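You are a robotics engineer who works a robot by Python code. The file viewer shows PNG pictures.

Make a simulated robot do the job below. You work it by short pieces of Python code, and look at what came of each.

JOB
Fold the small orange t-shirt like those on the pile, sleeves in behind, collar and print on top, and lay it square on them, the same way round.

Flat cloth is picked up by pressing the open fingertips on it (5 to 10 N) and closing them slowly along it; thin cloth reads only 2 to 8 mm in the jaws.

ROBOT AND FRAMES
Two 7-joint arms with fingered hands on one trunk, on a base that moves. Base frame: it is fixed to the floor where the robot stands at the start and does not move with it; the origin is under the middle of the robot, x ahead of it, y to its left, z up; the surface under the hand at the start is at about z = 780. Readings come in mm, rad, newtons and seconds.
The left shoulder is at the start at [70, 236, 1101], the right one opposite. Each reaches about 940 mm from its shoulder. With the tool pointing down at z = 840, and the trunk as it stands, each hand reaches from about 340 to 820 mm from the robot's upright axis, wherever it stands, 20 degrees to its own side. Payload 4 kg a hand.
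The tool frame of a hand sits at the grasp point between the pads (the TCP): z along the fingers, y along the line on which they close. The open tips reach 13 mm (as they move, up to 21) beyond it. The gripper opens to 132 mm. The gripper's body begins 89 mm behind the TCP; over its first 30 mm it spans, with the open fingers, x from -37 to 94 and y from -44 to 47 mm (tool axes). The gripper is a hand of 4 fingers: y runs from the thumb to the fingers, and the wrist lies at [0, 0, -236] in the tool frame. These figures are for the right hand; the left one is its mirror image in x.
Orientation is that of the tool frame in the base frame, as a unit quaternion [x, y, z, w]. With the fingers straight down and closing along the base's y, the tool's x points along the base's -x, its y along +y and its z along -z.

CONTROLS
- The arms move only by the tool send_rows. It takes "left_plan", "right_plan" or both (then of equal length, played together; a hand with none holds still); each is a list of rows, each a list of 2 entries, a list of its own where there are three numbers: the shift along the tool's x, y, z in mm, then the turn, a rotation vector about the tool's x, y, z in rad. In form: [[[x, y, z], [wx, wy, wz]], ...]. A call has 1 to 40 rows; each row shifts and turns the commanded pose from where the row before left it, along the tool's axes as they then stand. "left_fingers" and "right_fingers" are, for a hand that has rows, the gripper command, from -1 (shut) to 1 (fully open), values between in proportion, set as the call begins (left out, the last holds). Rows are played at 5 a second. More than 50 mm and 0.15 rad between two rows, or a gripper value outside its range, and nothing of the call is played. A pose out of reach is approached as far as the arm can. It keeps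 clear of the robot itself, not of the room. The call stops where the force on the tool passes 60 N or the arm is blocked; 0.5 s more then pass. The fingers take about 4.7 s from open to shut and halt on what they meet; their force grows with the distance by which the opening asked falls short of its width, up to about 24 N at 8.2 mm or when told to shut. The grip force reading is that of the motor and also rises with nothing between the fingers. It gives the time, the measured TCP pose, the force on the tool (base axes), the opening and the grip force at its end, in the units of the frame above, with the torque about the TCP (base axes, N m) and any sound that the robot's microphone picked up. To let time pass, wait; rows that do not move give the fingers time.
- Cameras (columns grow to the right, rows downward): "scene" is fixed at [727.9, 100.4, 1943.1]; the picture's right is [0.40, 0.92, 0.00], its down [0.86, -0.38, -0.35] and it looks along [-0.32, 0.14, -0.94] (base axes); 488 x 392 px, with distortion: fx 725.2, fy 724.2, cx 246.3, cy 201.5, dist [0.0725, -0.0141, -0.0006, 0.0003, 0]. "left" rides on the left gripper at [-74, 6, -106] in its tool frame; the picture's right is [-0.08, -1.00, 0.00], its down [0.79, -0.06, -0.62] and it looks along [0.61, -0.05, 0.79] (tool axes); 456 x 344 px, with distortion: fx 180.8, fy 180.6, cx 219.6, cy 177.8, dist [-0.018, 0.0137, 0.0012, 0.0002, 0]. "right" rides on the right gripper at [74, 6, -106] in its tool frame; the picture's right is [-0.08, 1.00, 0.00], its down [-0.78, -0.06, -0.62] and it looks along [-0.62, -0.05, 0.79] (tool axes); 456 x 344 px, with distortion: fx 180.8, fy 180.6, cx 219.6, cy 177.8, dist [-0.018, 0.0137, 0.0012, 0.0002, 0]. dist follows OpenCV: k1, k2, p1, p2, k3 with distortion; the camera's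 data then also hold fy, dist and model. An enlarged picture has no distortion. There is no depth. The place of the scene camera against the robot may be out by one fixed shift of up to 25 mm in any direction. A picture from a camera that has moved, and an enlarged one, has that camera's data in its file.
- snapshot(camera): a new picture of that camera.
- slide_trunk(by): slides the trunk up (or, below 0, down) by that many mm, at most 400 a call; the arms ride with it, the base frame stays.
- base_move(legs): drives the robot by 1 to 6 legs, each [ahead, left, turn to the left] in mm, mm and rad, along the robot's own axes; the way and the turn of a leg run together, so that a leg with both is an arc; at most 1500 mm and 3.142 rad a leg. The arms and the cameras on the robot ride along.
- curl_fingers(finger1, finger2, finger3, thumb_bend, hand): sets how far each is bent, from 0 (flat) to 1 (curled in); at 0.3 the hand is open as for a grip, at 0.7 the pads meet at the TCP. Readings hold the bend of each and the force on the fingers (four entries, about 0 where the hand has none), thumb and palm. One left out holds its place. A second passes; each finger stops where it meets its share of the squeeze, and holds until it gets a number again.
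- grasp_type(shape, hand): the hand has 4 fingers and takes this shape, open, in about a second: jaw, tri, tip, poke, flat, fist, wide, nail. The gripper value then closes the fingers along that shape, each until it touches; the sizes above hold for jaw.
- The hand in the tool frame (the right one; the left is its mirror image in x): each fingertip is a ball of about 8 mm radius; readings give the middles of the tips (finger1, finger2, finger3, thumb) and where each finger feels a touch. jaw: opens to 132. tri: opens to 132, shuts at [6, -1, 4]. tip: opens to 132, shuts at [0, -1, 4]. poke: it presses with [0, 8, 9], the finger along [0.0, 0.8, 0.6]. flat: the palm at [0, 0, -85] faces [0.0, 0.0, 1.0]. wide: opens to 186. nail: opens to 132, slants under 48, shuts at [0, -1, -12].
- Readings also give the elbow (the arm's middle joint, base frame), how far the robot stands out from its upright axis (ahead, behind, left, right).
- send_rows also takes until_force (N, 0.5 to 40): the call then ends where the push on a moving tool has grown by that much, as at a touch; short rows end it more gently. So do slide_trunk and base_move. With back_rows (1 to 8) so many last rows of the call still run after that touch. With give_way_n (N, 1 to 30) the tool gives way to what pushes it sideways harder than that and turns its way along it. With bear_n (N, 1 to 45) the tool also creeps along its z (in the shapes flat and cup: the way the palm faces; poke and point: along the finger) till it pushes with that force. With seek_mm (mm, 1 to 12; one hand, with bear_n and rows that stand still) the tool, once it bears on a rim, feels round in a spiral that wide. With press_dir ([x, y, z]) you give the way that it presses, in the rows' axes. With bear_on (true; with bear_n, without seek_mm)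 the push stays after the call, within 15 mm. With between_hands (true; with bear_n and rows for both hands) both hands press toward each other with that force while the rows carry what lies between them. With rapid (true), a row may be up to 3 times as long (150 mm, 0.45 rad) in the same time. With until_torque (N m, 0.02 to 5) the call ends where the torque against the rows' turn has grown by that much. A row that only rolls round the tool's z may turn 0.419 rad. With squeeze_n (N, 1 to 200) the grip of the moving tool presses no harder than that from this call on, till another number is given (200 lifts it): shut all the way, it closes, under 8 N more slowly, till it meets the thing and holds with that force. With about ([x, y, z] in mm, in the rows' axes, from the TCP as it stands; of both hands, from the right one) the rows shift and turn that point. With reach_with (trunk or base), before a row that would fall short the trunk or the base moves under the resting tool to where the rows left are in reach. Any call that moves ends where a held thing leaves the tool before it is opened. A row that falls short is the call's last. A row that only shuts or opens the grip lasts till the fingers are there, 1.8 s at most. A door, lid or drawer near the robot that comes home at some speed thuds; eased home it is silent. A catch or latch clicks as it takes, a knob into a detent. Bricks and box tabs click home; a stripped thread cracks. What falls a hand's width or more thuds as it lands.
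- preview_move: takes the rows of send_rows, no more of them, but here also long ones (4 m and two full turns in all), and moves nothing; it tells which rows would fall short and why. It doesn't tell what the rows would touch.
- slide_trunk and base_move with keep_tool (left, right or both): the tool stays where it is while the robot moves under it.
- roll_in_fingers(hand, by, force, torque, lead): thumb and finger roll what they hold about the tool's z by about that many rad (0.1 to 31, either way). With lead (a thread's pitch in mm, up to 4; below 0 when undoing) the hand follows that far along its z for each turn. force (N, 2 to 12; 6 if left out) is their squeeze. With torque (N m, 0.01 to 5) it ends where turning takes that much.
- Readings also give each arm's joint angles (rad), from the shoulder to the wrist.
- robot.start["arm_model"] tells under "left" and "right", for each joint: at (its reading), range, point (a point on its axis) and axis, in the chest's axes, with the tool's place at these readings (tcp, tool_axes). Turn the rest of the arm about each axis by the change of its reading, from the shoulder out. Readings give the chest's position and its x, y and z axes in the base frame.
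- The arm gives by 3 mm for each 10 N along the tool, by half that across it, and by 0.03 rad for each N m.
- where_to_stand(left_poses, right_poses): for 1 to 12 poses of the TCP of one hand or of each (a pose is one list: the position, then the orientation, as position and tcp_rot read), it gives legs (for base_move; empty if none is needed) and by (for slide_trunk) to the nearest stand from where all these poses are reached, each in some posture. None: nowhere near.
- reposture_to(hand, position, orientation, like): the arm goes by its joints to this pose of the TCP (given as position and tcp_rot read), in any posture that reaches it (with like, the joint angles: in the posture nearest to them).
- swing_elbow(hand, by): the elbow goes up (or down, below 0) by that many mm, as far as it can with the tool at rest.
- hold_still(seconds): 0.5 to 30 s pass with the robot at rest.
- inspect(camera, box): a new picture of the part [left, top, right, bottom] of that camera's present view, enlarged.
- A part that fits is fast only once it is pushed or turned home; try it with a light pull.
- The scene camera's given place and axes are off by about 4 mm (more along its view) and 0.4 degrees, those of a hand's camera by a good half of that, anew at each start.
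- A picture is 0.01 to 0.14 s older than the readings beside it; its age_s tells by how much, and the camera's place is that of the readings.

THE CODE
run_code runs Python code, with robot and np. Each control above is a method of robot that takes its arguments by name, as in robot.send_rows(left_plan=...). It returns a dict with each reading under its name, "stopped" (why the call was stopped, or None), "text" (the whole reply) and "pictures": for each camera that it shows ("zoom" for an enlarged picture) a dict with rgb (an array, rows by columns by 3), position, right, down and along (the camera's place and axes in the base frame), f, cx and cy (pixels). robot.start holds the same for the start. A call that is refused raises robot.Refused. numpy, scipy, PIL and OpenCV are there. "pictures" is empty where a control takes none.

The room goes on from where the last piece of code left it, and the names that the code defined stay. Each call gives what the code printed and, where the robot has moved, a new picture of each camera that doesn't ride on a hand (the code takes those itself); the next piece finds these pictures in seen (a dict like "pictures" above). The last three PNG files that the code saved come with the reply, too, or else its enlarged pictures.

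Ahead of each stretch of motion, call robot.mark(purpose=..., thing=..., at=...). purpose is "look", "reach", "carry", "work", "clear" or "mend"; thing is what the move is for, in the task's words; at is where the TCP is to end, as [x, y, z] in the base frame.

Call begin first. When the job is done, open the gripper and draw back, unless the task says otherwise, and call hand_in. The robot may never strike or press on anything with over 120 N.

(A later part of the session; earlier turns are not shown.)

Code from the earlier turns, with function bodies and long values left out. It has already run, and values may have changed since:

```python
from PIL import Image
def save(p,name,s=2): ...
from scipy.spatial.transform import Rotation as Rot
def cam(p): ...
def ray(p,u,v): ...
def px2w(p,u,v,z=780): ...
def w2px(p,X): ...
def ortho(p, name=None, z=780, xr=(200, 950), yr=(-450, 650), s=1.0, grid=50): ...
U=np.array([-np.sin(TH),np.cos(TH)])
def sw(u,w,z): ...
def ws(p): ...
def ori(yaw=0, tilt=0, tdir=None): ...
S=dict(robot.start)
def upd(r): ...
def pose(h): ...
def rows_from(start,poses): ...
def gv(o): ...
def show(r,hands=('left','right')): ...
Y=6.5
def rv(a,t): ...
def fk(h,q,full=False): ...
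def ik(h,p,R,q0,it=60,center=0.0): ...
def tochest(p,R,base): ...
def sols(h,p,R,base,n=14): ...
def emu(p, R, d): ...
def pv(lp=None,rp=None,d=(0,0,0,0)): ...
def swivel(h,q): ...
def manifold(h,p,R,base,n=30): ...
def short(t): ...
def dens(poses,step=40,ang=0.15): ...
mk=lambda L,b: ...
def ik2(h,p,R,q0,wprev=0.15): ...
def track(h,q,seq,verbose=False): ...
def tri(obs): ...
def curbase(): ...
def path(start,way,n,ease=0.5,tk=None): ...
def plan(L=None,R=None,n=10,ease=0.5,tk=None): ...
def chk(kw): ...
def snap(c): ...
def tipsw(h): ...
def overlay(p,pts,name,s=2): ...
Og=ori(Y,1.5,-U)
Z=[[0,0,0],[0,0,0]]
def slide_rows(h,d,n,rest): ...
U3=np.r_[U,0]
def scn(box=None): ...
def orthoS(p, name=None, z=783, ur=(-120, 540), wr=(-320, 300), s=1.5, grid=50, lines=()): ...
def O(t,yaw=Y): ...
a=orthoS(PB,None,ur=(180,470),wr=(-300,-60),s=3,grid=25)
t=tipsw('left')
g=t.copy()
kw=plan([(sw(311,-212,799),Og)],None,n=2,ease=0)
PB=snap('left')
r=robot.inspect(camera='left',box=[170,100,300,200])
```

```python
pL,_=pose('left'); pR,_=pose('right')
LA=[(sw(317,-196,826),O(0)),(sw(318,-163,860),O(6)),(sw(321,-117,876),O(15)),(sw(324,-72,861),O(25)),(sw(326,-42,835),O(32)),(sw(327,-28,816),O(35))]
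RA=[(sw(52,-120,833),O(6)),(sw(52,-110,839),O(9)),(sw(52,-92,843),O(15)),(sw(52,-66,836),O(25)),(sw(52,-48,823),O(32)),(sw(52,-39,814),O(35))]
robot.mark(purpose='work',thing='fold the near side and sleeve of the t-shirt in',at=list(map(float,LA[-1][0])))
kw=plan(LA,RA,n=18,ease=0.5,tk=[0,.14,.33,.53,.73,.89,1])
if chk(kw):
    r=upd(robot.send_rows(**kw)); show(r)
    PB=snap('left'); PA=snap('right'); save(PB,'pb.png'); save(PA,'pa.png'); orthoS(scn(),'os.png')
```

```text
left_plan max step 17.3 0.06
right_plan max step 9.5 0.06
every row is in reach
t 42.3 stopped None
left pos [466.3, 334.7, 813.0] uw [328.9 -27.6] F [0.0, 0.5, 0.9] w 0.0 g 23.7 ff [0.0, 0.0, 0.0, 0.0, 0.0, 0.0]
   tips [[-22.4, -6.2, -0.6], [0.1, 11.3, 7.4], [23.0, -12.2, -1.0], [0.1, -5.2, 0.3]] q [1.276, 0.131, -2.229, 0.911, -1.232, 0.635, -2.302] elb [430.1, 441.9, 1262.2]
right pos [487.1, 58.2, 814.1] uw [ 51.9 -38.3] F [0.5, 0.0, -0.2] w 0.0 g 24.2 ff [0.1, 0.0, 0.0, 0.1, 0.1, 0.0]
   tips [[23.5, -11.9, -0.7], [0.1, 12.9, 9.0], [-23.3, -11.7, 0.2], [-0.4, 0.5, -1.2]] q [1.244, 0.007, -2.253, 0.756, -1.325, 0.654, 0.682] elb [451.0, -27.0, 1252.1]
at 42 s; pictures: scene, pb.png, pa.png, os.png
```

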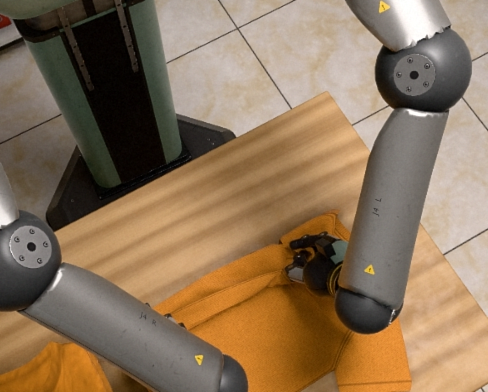

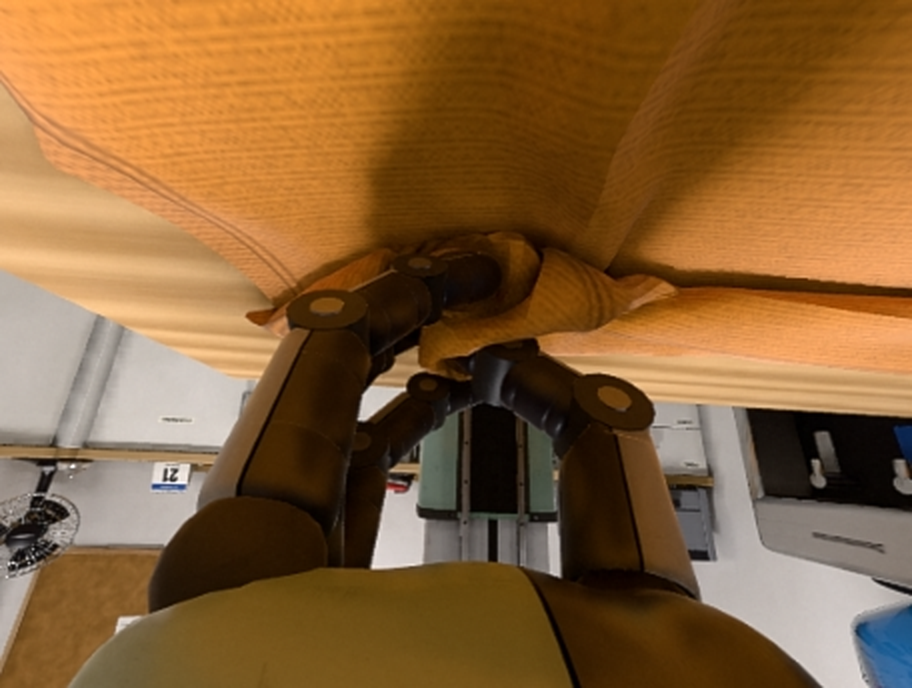

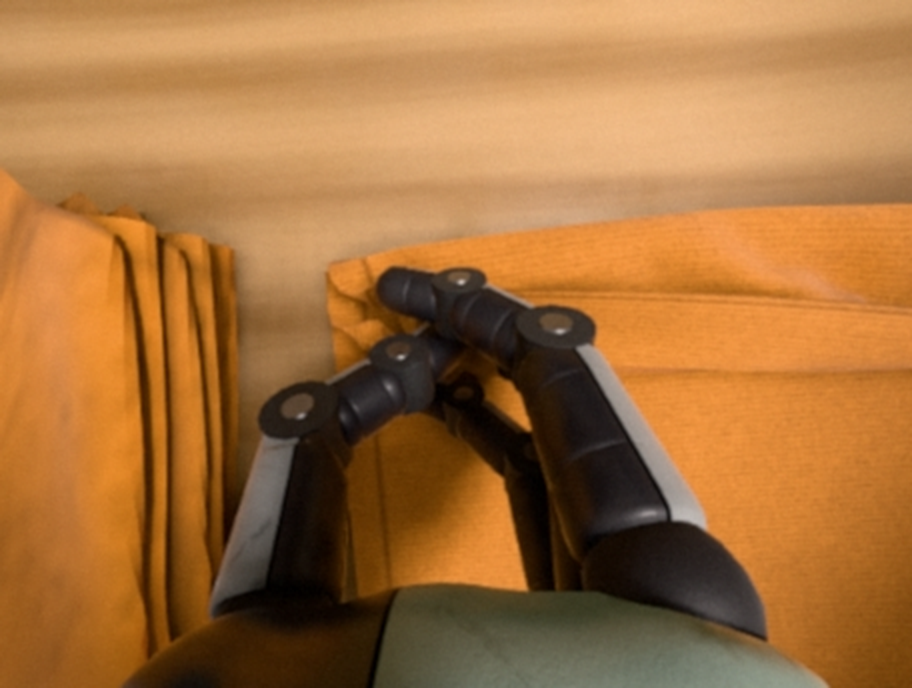

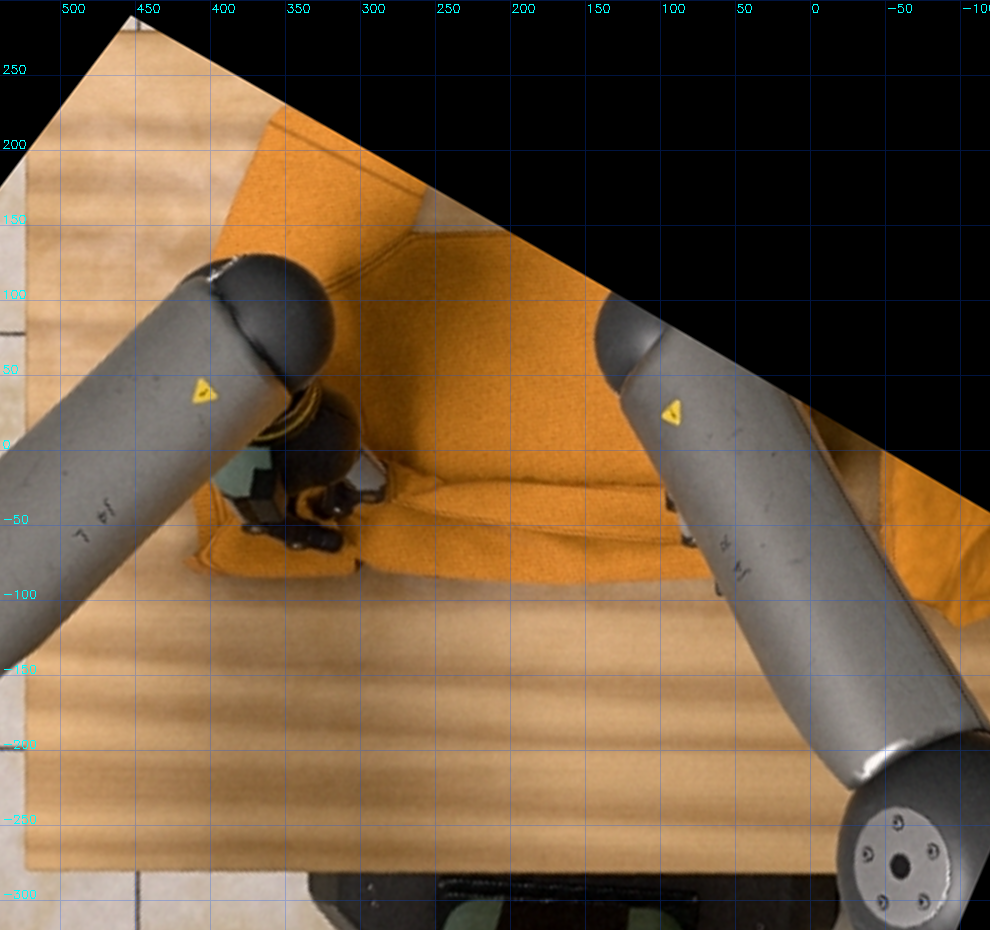

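```python
robot.mark(purpose='mend',thing='near side fold of the t-shirt, too far in',at=list(map(float,sw(327,-88,862))))
kw=plan([(sw(327,-52,842),O(33)),(sw(326,-88,862),O(30))],[(sw(52,-52,829),O(35)),(sw(51,-72,838),O(35))],n=8,ease=0.6,tk=[0,.5,1])
if chk(kw):
    r=upd(robot.send_rows(**kw)); show(r); print(r['left_bend'],r['right_bend'])
    PB=snap('left'); PA=snap('right'); save(PB,'pb.png'); save(PA,'pa.png'); orthoS(scn(),'os.png')
```

```text
left_plan max step 12.4 0.017
right_plan max step 6.6 0.002
every row is in reach
t 44.4 stopped None
left pos [406.2, 325.6, 862.6] uw [326.7 -88.4] F [0.0, 0.6, 0.1] w 0.0 g 23.9 ff [0.1, 0.1, 0.0, 0.0, 0.0, 0.0]
   tips [[-22.4, -6.2, -0.6], [0.1, 11.3, 7.4], [23.0, -12.2, -1.0], [0.1, -5.2, 0.3]] q [1.36, 0.412, -2.047, 1.518, -1.204, 0.321, -1.993] elb [417.1, 534.0, 1299.3]
right pos [452.8, 53.9, 838.7] uw [ 51.5 -72.8] F [0.5, -0.1, -0.5] w 0.0 g 23.8 ff [0.0, 0.0, 0.1, 0.0, 0.1, 0.1]
   tips [[23.5, -11.9, -0.7], [0.1, 12.9, 9.0], [-23.3, -11.7, 0.2], [-0.4, 0.5, -1.2]] q [1.295, 0.188, -2.094, 1.115, -1.33, 0.468, 0.85] elb [461.0, -87.0, 1272.0]
[0.77, 0.67, 0.78, 0.7] [0.79, 0.65, 0.78, 0.75]
at 44 s; pictures: scene, pb.png, pa.png, os.png
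```

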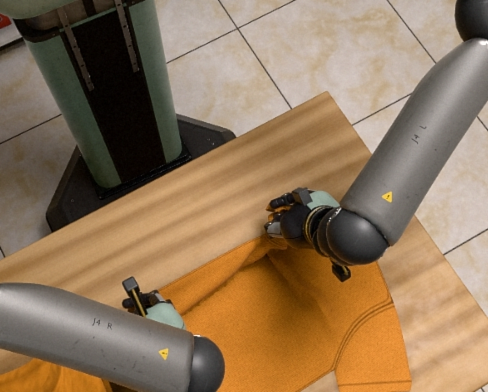

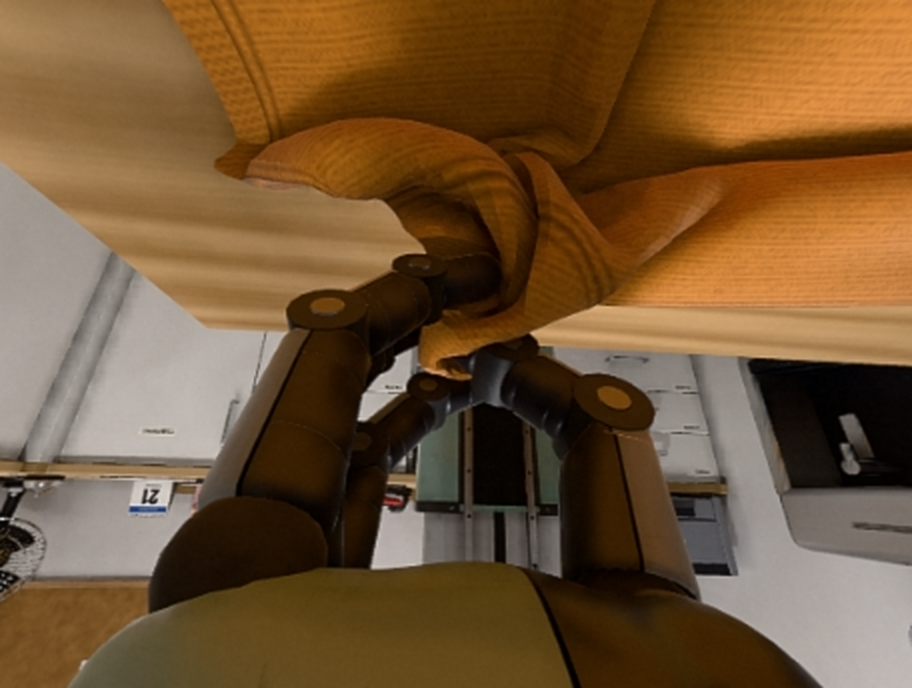

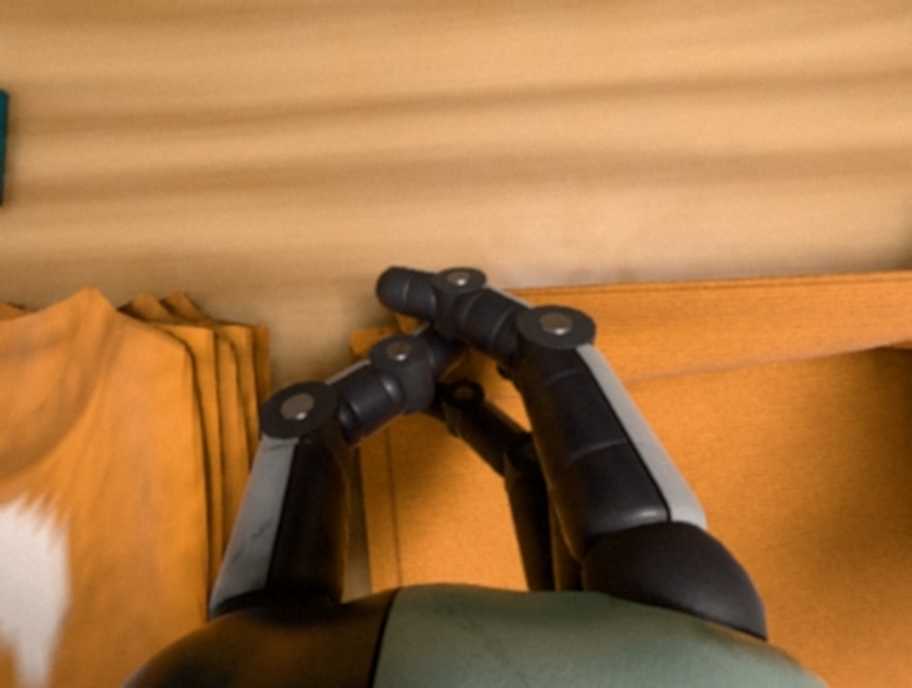

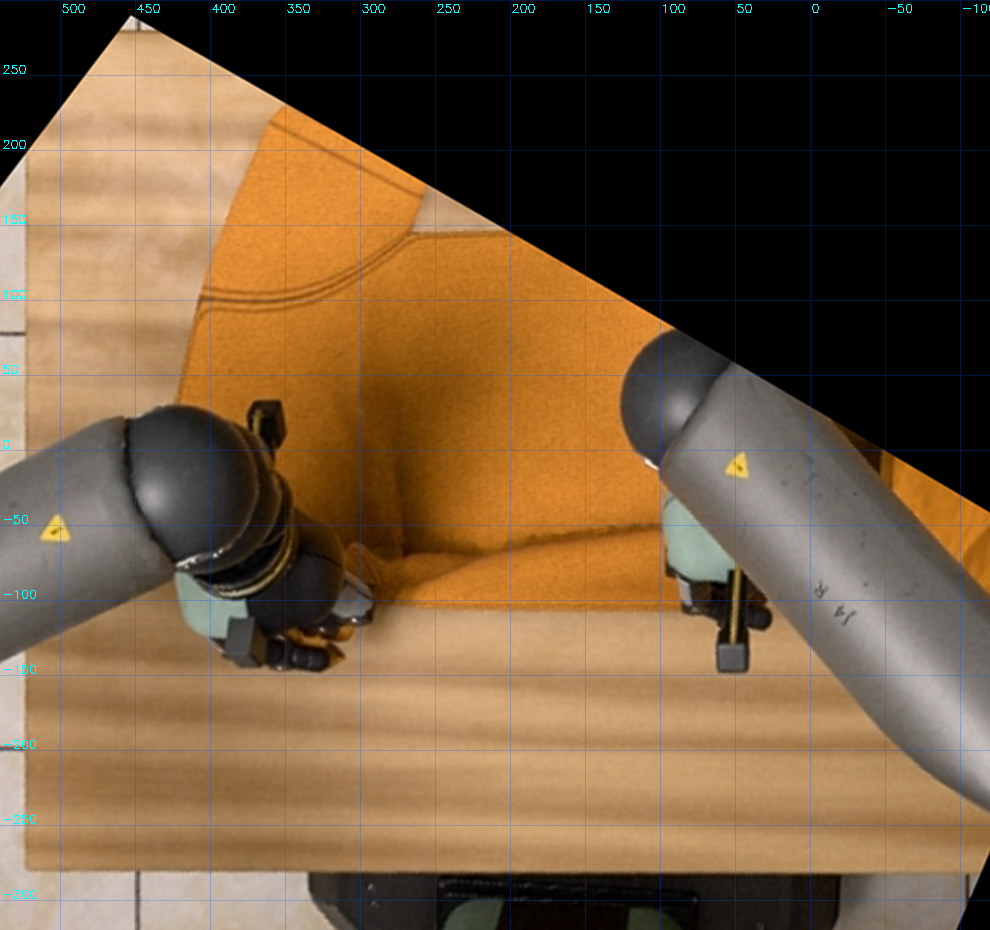

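```python
r=upd(robot.curl_fingers(finger3=0.45,hand='right')); show(r,['right']); print(r['right_bend'])
PA=snap('right'); save(PA,'pa.png')
if r['right_gripper_force']>8:
    r=upd(robot.curl_fingers(finger1=0.45,hand='left')); show(r,['left']); print(r['left_bend'])
PB=snap('left'); save(PB,'pb.png')
```

```text
t 45.7 stopped None
right pos [452.8, 53.8, 838.6] uw [ 51.4 -72.9] F [0.4, -0.1, -0.5] w 10.9 g 0.0 ff [0.0, 0.1, 0.0, 0.0, 0.0, 0.1]
   tips [[23.5, -11.9, -0.7], [0.1, 12.9, 9.0], [-22.5, 17.1, 5.8], [-0.4, 0.5, -1.2]] q [1.295, 0.188, -2.094, 1.115, -1.33, 0.468, 0.848] elb [460.2, -87.0, 1271.9]
[0.79, 0.65, 0.64, 0.75]
at 46 s; pictures: scene, pa.png, pb.png
```

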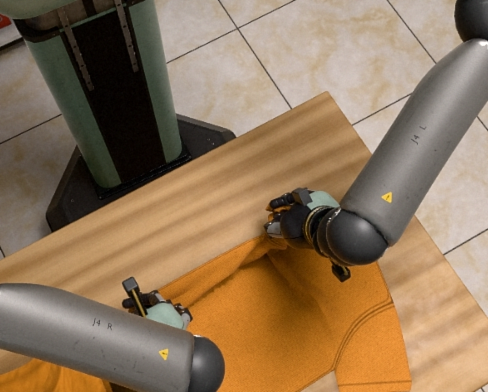

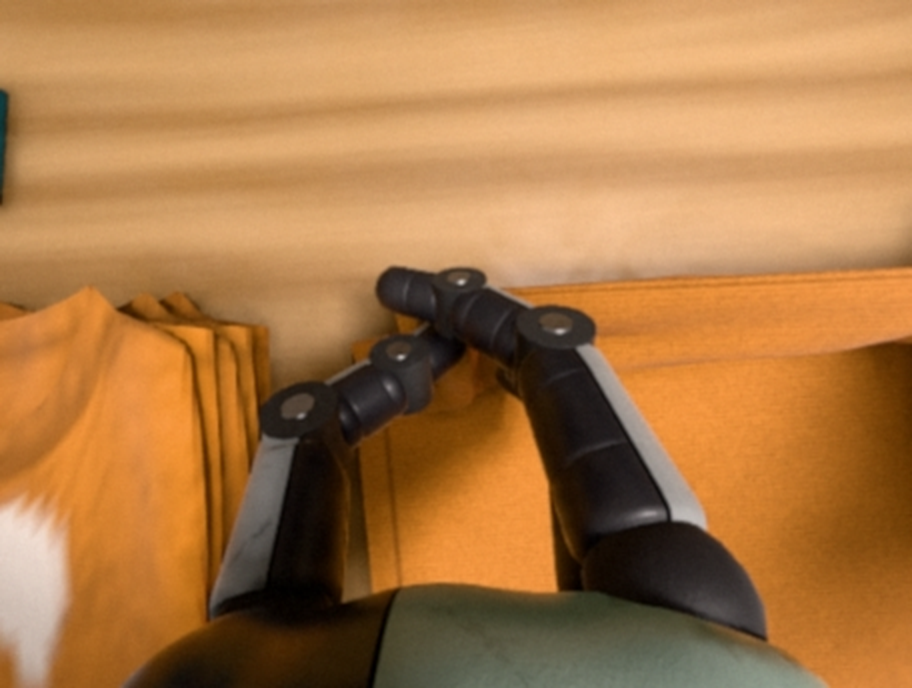

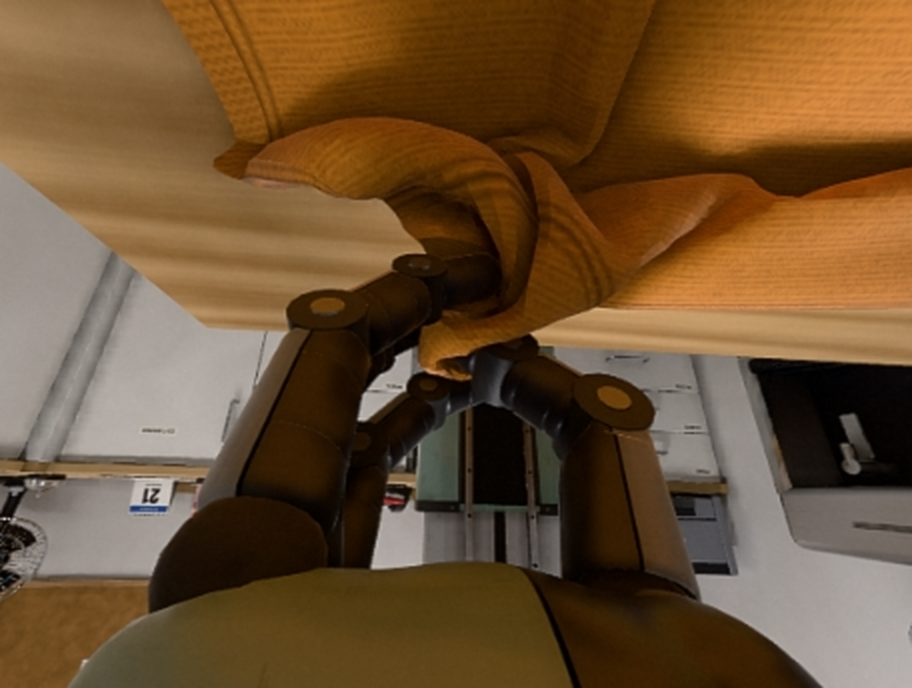

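```python
r=robot.inspect(camera='right',box=[160,120,300,225]); save(r['pictures']['zoom'],'z2.png',2)
p=scn([100,180,380,392]); save(p,'z3.png',2)
print(S['text'])
```

```text
clock: 45.7
left_position: [406.0, 325.5, 862.4]
left_tcp_rot: [-0.054, 0.963, -0.019, -0.262]
left_wrist_force: [0.0, 0.5, 0.2]
left_mean force: [0.02, 0.55, 0.12]
left_moment: [-0.12, -0.02, 0.07]
left_width: 0.0
left_gripper_force: 23.8
left_shape: jaw
left_bend: [0.77, 0.67, 0.78, 0.7]
left_finger forces: [0.0, 0.1, 0.0, 0.0, 0.0, 0.1]
left_fingertips: [[-22.4, -6.2, -0.6], [0.1, 11.3, 7.4], [23.0, -12.2, -1.0], [0.1, -5.2, 0.3]]
left_joint angles: [1.36, 0.41, -2.047, 1.517, -1.206, 0.323, -1.995]
left_elbow: [417.1, 534.0, 1299.3]
right_position: [452.8, 53.8, 838.6]
right_tcp_rot: [-0.053, 0.952, -0.019, -0.3]
right_wrist_force: [0.4, -0.1, -0.5]
right_mean force: [0.41, -0.1, -0.56]
right_moment: [0.09, 0.12, -0.06]
right_width: 10.9
right_gripper_force: 0.0
right_shape: fingers
right_bend: [0.79, 0.65, 0.64, 0.75]
right_finger forces: [0.0, 0.1, 0.0, 0.0, 0.0, 0.1]
right_fingertips: [[23.5, -11.9, -0.7], [0.1, 12.9, 9.0], [-22.5, 17.1, 5.8], [-0.4, 0.5, -1.2]]
right_joint angles: [1.295, 0.188, -2.094, 1.115, -1.33, 0.468, 0.848]
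right_elbow: [460.2, -87.0, 1271.9]
trunk travel left (down, up): [-860.0, 80.0]
robot x, y, heading: [49.0, 164.2, 0.054]
stands out: [610.0, 290.0, 430.0, 360.0]
chest position: [52.8, 165.4, 1381.4]
chest axes: [[0.9985, 0.054, -0.0041], [-0.054, 0.9985, -0.0003], [0.004, 0.0005, 1.0]]
at 46 s; pictures: z2.png, z3.png
```

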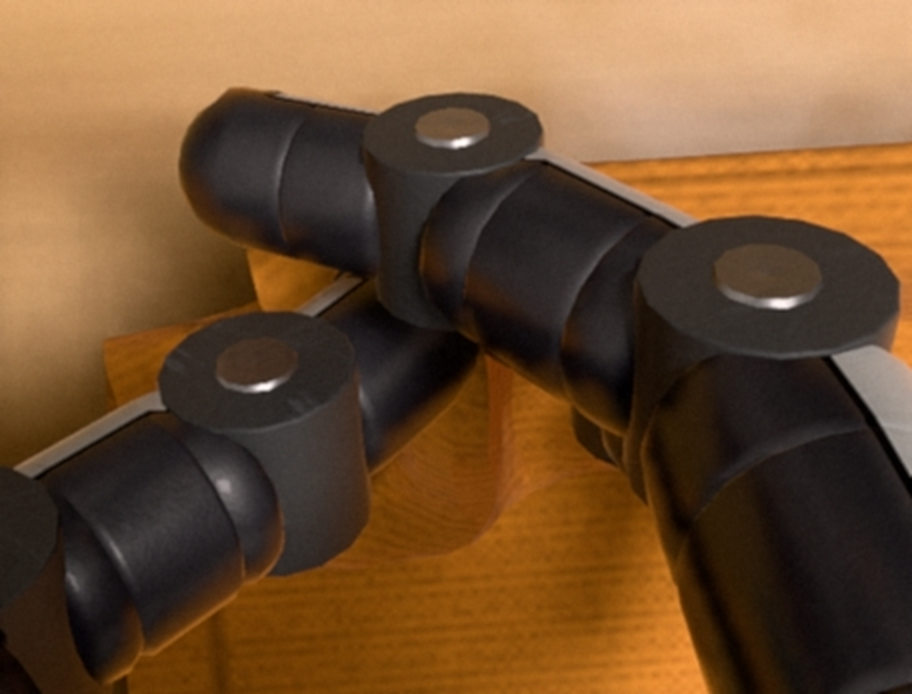

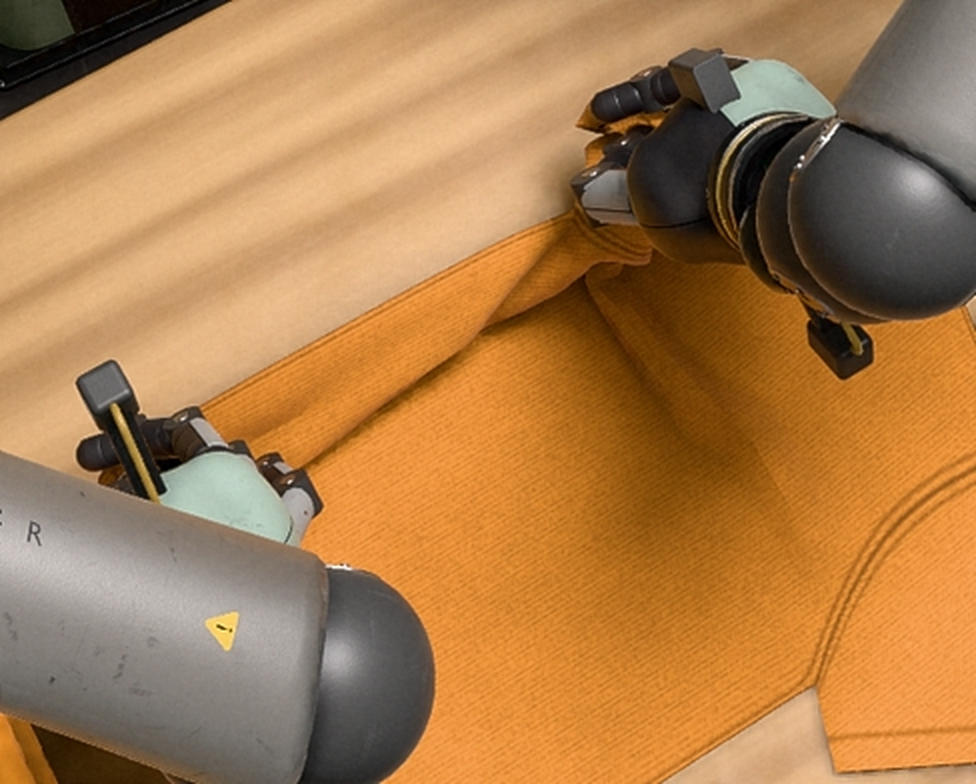

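```python
r=upd(robot.curl_fingers(finger1=0.5,hand='left')); show(r,['left'])
kw=plan([(sw(326,-112,886),O(33)),(sw(326,-134,898),O(35))],[(sw(51,-92,847),O(38)),(sw(51,-112,851),O(40))],n=8,ease=0.6,tk=[0,.5,1])
if chk(kw):
    r=upd(robot.send_rows(**kw)); show(r); print(r['left_bend'],r['right_bend'])
    PB=snap('left'); PA=snap('right'); save(PB,'pb.png'); save(PA,'pa.png'); orthoS(scn(),'os.png')
```

```text
t 47.7 stopped None
left pos [406.0, 325.5, 862.5] uw [326.6 -88.6] F [0.0, 0.6, 0.2] w 21.8 g 0.1 ff [0.1, 0.0, 0.0, 0.0, 0.1, 0.0]
   tips [[-23.3, 22.0, 6.3], [0.1, 11.3, 7.4], [23.0, -12.2, -1.0], [-0.5, -4.3, 0.1]] q [1.36, 0.41, -2.047, 1.517, -1.206, 0.323, -1.995] elb [417.1, 534.0, 1299.3]
left_plan max step 9.7 0.014
right_plan max step 6.6 0.017
every row is in reach
t 51.0 stopped None
left pos [360.8, 319.6, 897.6] uw [ 325.9 -134.2] F [0.0, 0.2, -0.1] w 36.2 g 0.1 ff [0.0, 0.1, 0.0, 0.1, 0.0, 0.0]
   tips [[-23.3, 40.9, 5.1], [0.1, 11.3, 7.4], [23.0, -12.2, -1.0], [-0.5, -4.3, 0.1]] q [1.381, 0.466, -2.007, 1.689, -1.257, 0.344, -1.894] elb [412.0, 551.1, 1307.0]
right pos [414.5, 49.4, 850.3] uw [  51.3 -111.4] F [0.4, 0.3, -0.6] w 10.9 g 0.0 ff [0.0, 0.0, 0.1, 0.0, 0.0, 0.0]
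   tips [[23.5, -11.9, -0.7], [0.1, 12.9, 9.0], [-23.3, 48.9, 4.5], [-0.4, 0.5, -1.2]] q [1.323, 0.211, -2.152, 1.23, -1.3, 0.552, 0.913] elb [461.9, -95.9, 1280.1]
[0.5, 0.67, 0.78, 0.71] [0.79, 0.65, 0.45, 0.75]
at 53 s; pictures: scene, pb.png, pa.png, os.png
```

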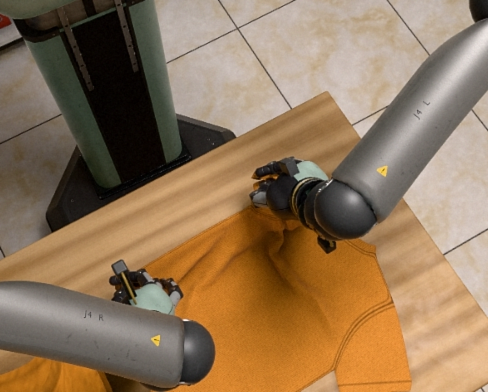

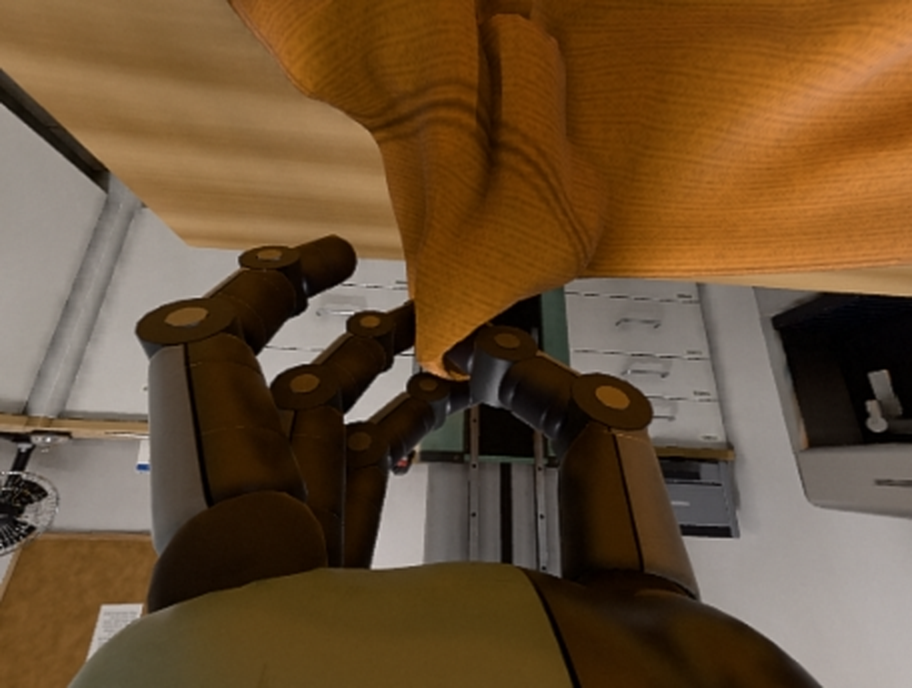

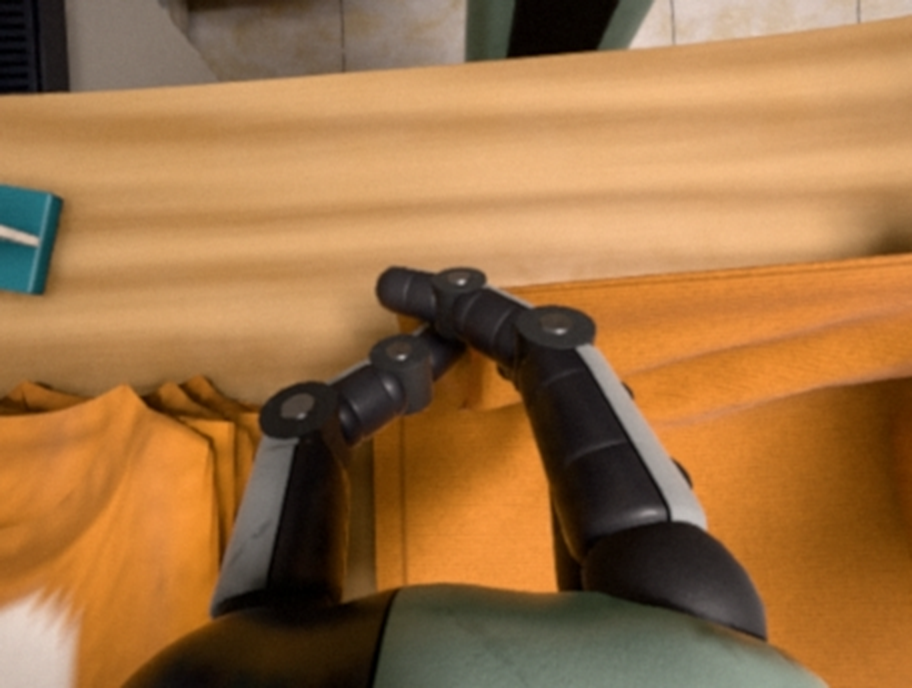

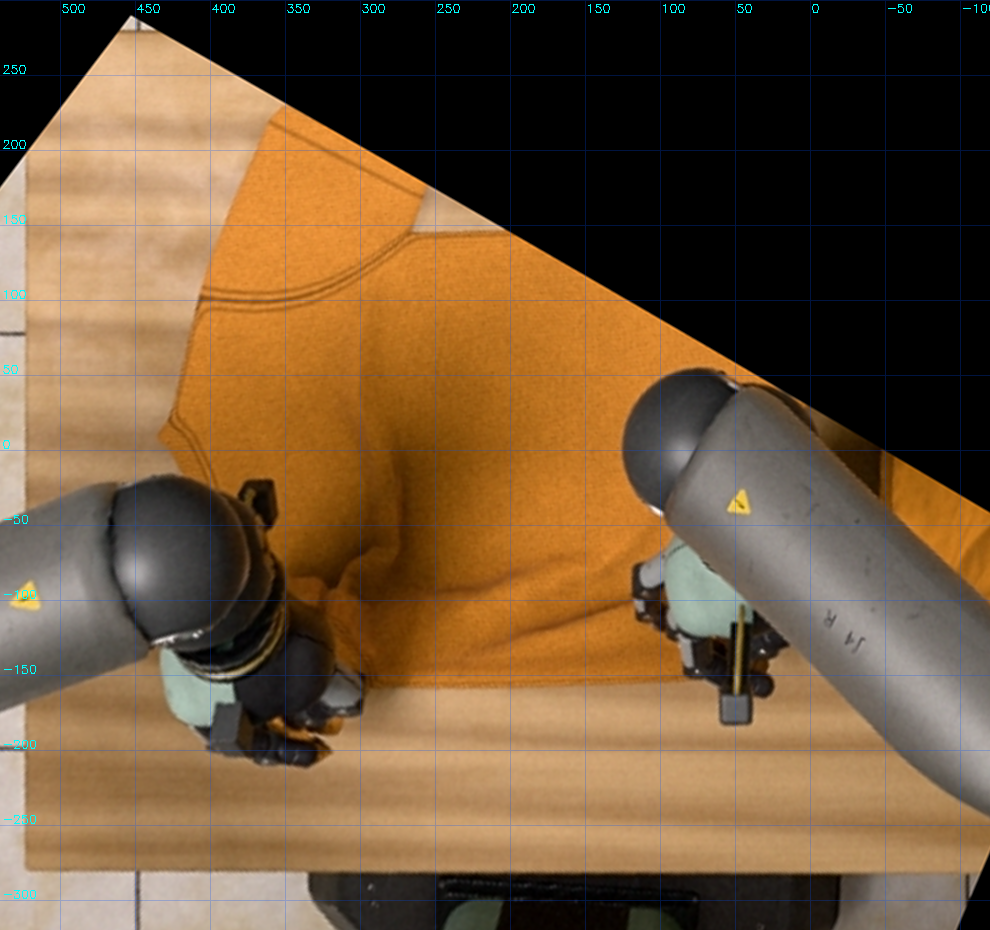

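```python
def atdist(p,u,v,c,d):
    o,w=ray(p,u,v); b=w@(c-o); h=np.linalg.norm(o+b*w-c)
    if h>d: return [o+b*w]
    s=np.sqrt(d*d-h*h); return [o+(b-s)*w,o+(b+s)*w]
t=tipsw('left'); c=(t[1]+t[3])/2; print('pinch',ws(c).round(),c[2].round())
for nm,(u,v),d in [('seam mid',(240,62),66),('seam top',(187,66),85),('armpit',(291,134),55)]:
    print(nm,[(ws(x).round(),x[2].round()) for x in atdist(PB,u/1,v/1,c,d)])
for dz in (0,-100,-180):
  for tl in (45,55,65):
    l=[(sw(326,-100,895),O(tl)),(sw(327,-45,845),O(tl))]; r_=[(sw(51,-90,850),O(tl)),(sw(51,-55,826),O(tl))]
    print(dz,tl,short(pv(l,r_,(0,0,0,dz))))
```

```text
pinch [ 329. -136.] 894.0
seam mid [(array([321., -79.]), np.float64(862.0)), (array([319., -92.]), np.float64(846.0))]
seam top [(array([340., -52.]), np.float64(899.0)), (array([ 357., -126.]), np.float64(815.0))]
armpit [(array([ 287., -102.]), np.float64(885.0)), (array([ 283., -111.]), np.float64(880.0))]
0 45 right : row 2 (row 2: joint 3 at its end ; short by 13.0 mm and 0.0 rad; the last pose is in reach with the trunk moved by -50.0 mm; )
0 55 left : row 2 (row 2: joint 3, 5 at its end ; short by 52.0 mm and 0.0 rad; the last pose is in reach with the trunk moved by 50.0 mm; ) | right : row 1, 2 (row 1: joint 3, 5 at its end ; short by 6.0 mm and 0.07 rad; ; )
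0 65 left : row 1, 2 (row 1: joint 3 at its end ; short by 7.0 mm and 0.105 rad; the last pose is in reach with the trunk moved by -250.0 mm; ) | right : row 1, 2 (row 1: joint 3, 5 at its end ; short by 12.0 mm and 0.227 rad; the last pose is in reach with the trunk moved by -400.0 mm; )
-100 45 every row is in reach
-100 55 left : row 2 (row 2: joint 3, 5 at its end ; short by 21.0 mm and 0.0 rad; the last pose is in reach with the trunk moved by -200.0 mm; ) | right : row 2 (row 2: joint 3, 5 at its end ; short by 41.0 mm and 0.0 rad; the last pose is in reach with the trunk moved by -250.0 mm; )
-100 65 left : row 1, 2 (row 1: joint 3, 5 at its end ; short by 8.0 mm and 0.035 rad; the last pose is in reach with the trunk moved by -150.0 mm; ) | right : row 1, 2 (row 1: joint 3, 5 at its end ; short by 41.0 mm and 0.175 rad; the last pose is in reach with the trunk moved by -300.0 mm; )
-180 45 every row is in reach
-180 55 left : row 2 (row 2: joint 3, 5 at its end ; short by 10.0 mm and 0.0 rad; the last pose is in reach with the trunk moved by -150.0 mm; ) | right : row 2 (row 2: joint 3, 5 at its end ; short by 28.0 mm and 0.0 rad; the last pose is in reach with the trunk moved by -200.0 mm; )
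-180 65 left : row 1, 2 (row 1: joint 3, 5 at its end ; short by 7.0 mm and 0.017 rad; the last pose is in reach with the trunk moved by -50.0 mm; ) | right : row 1, 2 (row 1: joint 3, 5 at its end ; short by 56.0 mm and 0.14 rad; the last pose is in reach with the trunk moved by -200.0 mm; )
at 53 s; pictures: scene
```

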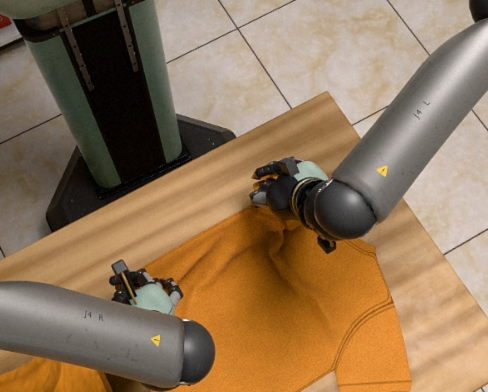

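```python
def OY(t,dy): return Rot.from_euler('z',dy,degrees=True)*O(t)
LA=[(sw(324,-140,900),OY(35,40)),(sw(318,-138,902),OY(33,80)),(sw(316,-126,904),OY(30,118)),(sw(317,-105,903),OY(28,150))]
RA=[(sw(52,-126,846),O(40)),(sw(54,-138,840),O(40)),(sw(55,-130,848),O(42)),(sw(56,-108,855),O(42))]
kw=plan(LA,RA,n=24,ease=0.3,tk=[0,.27,.53,.78,1])
LB=[(sw(319,-65,878),OY(22,150)),(sw(322,-22,817),OY(10,150))]; RB=[(sw(55,-78,848),O(42)),(sw(54,-54,819),O(40))]
print(short(pv(LA+LB,RA+RB)))
if chk(kw):
    r=upd(robot.send_rows(**kw)); show(r)
    PB=snap('left'); PA=snap('right'); save(PB,'pb.png'); save(PA,'pa.png'); orthoS(scn(),'os.png')
```

```text
every row is in reach
left_plan max step 3.8 0.129
right_plan max step 4.3 0.007
every row is in reach
t 58.7 stopped None
left pos [391.7, 314.4, 903.7] uw [ 317.2 -104.1] F [-0.2, -1.6, -0.5] w 35.2 g 0.1 ff [0.1, 0.1, 0.0, 0.1, 0.0, 0.0]
   tips [[-23.3, 40.9, 5.1], [0.3, 11.8, 8.2], [23.0, -12.2, -1.0], [0.6, -3.1, -0.8]] q [0.853, 0.986, -1.721, 2.358, -0.541, -1.065, 0.213] elb [250.0, 685.0, 1234.0]
right pos [417.1, 53.6, 855.2] uw [  55.2 -108.3] F [0.5, 0.3, -0.6] w 10.9 g 0.0 ff [0.0, 0.1, 0.1, 0.0, 0.1, 0.0]
   tips [[23.5, -11.9, -0.7], [0.1, 12.9, 9.0], [-23.3, 48.9, 4.5], [-0.4, 0.5, -1.2]] q [1.346, 0.171, -2.201, 1.201, -1.29, 0.623, 0.906] elb [464.9, -83.0, 1284.9]
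at 61 s; pictures: scene, pb.png, pa.png, os.png
```

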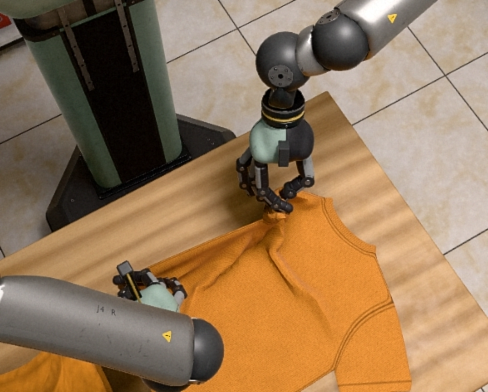

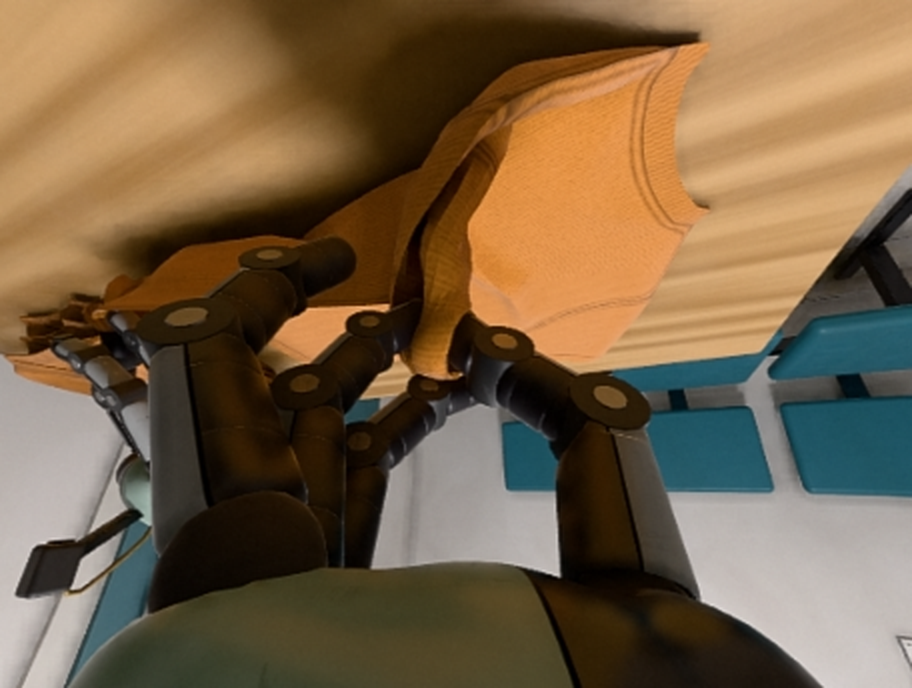

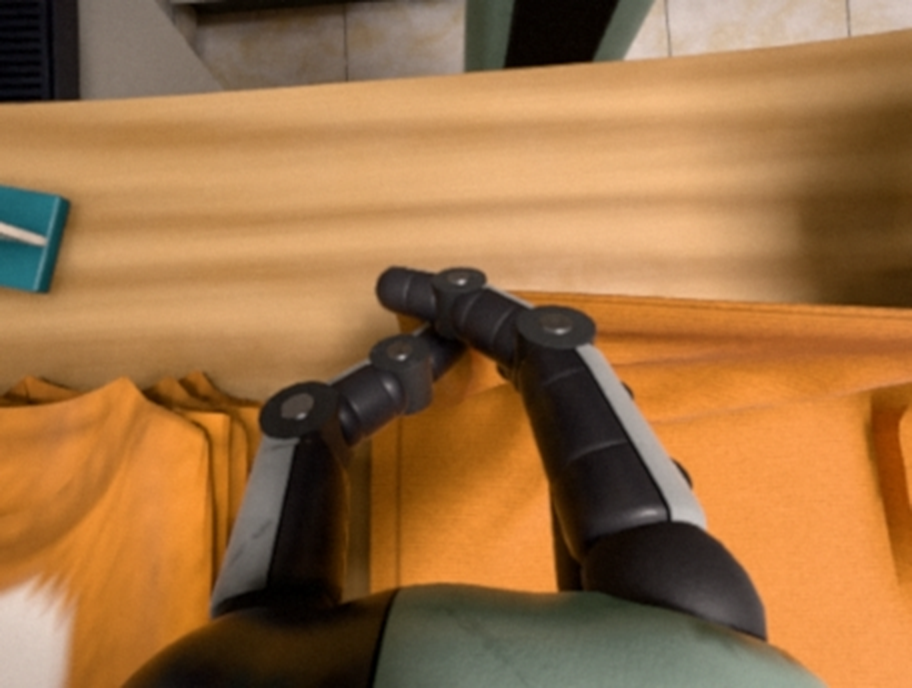

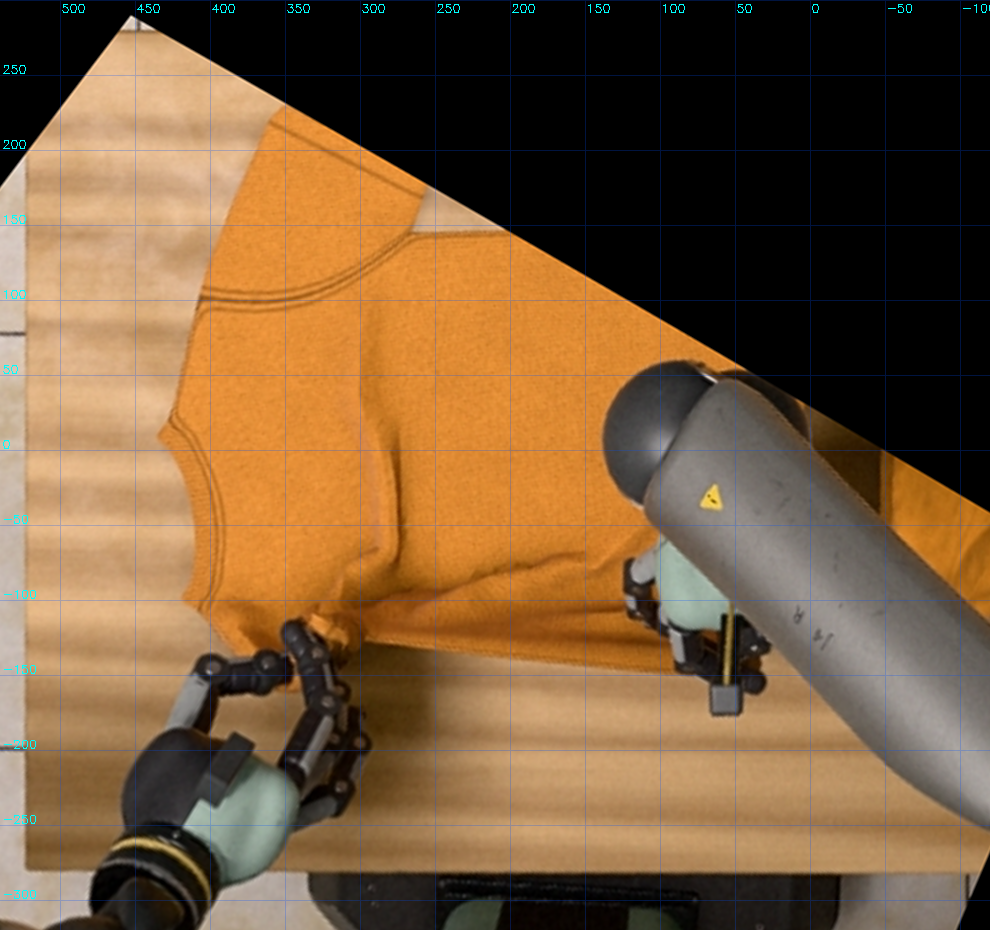

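```python
LB=[(sw(319,-68,880),OY(22,150)),(sw(322,-40,843),OY(15,150)),(sw(323,-30,820),OY(10,150))]; RB=[(sw(55,-84,851),O(42)),(sw(54,-66,835),O(41)),(sw(54,-60,820),O(40))]
robot.mark(purpose='work',thing='fold the near side and sleeve of the t-shirt in',at=list(map(float,LB[-1][0])))
kw=plan(LB,RB,n=11,ease=0.5,tk=[0,.38,.78,1])
if chk(kw):
    r=upd(robot.send_rows(**kw)); show(r)
    PB=snap('left'); PA=snap('right'); save(PB,'pb.png'); save(PA,'pa.png'); orthoS(scn(),'os.png')
```

```text
left_plan max step 13.3 0.036
right_plan max step 7.0 0.007
every row is in reach
t 65.6 stopped None
left pos [464.6, 328.2, 818.9] uw [322.7 -30.1] F [-0.4, -1.9, 0.4] w 35.2 g 0.1 ff [0.0, 0.0, 0.0, 0.0, 0.1, 0.0]
   tips [[-23.3, 40.9, 5.1], [0.1, 13.4, 7.7], [23.0, -12.2, -1.0], [0.6, -3.1, -0.8]] q [0.963, 0.689, -1.632, 1.831, -1.045, -0.648, 0.487] elb [329.2, 613.0, 1215.0]
right pos [465.8, 58.1, 820.4] uw [ 54.2 -59.4] F [0.4, 0.9, -0.3] w 10.9 g 0.1 ff [0.1, 0.0, 0.0, 0.0, 0.0, 0.0]
   tips [[23.5, -11.9, -0.7], [0.1, 12.9, 9.0], [-23.3, 48.9, 4.5], [-0.4, 0.5, -1.2]] q [1.267, -0.03, -2.389, 0.784, -1.283, 0.826, 0.719] elb [452.0, -17.1, 1255.9]
at 66 s; pictures: scene, pb.png, pa.png, os.png
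```

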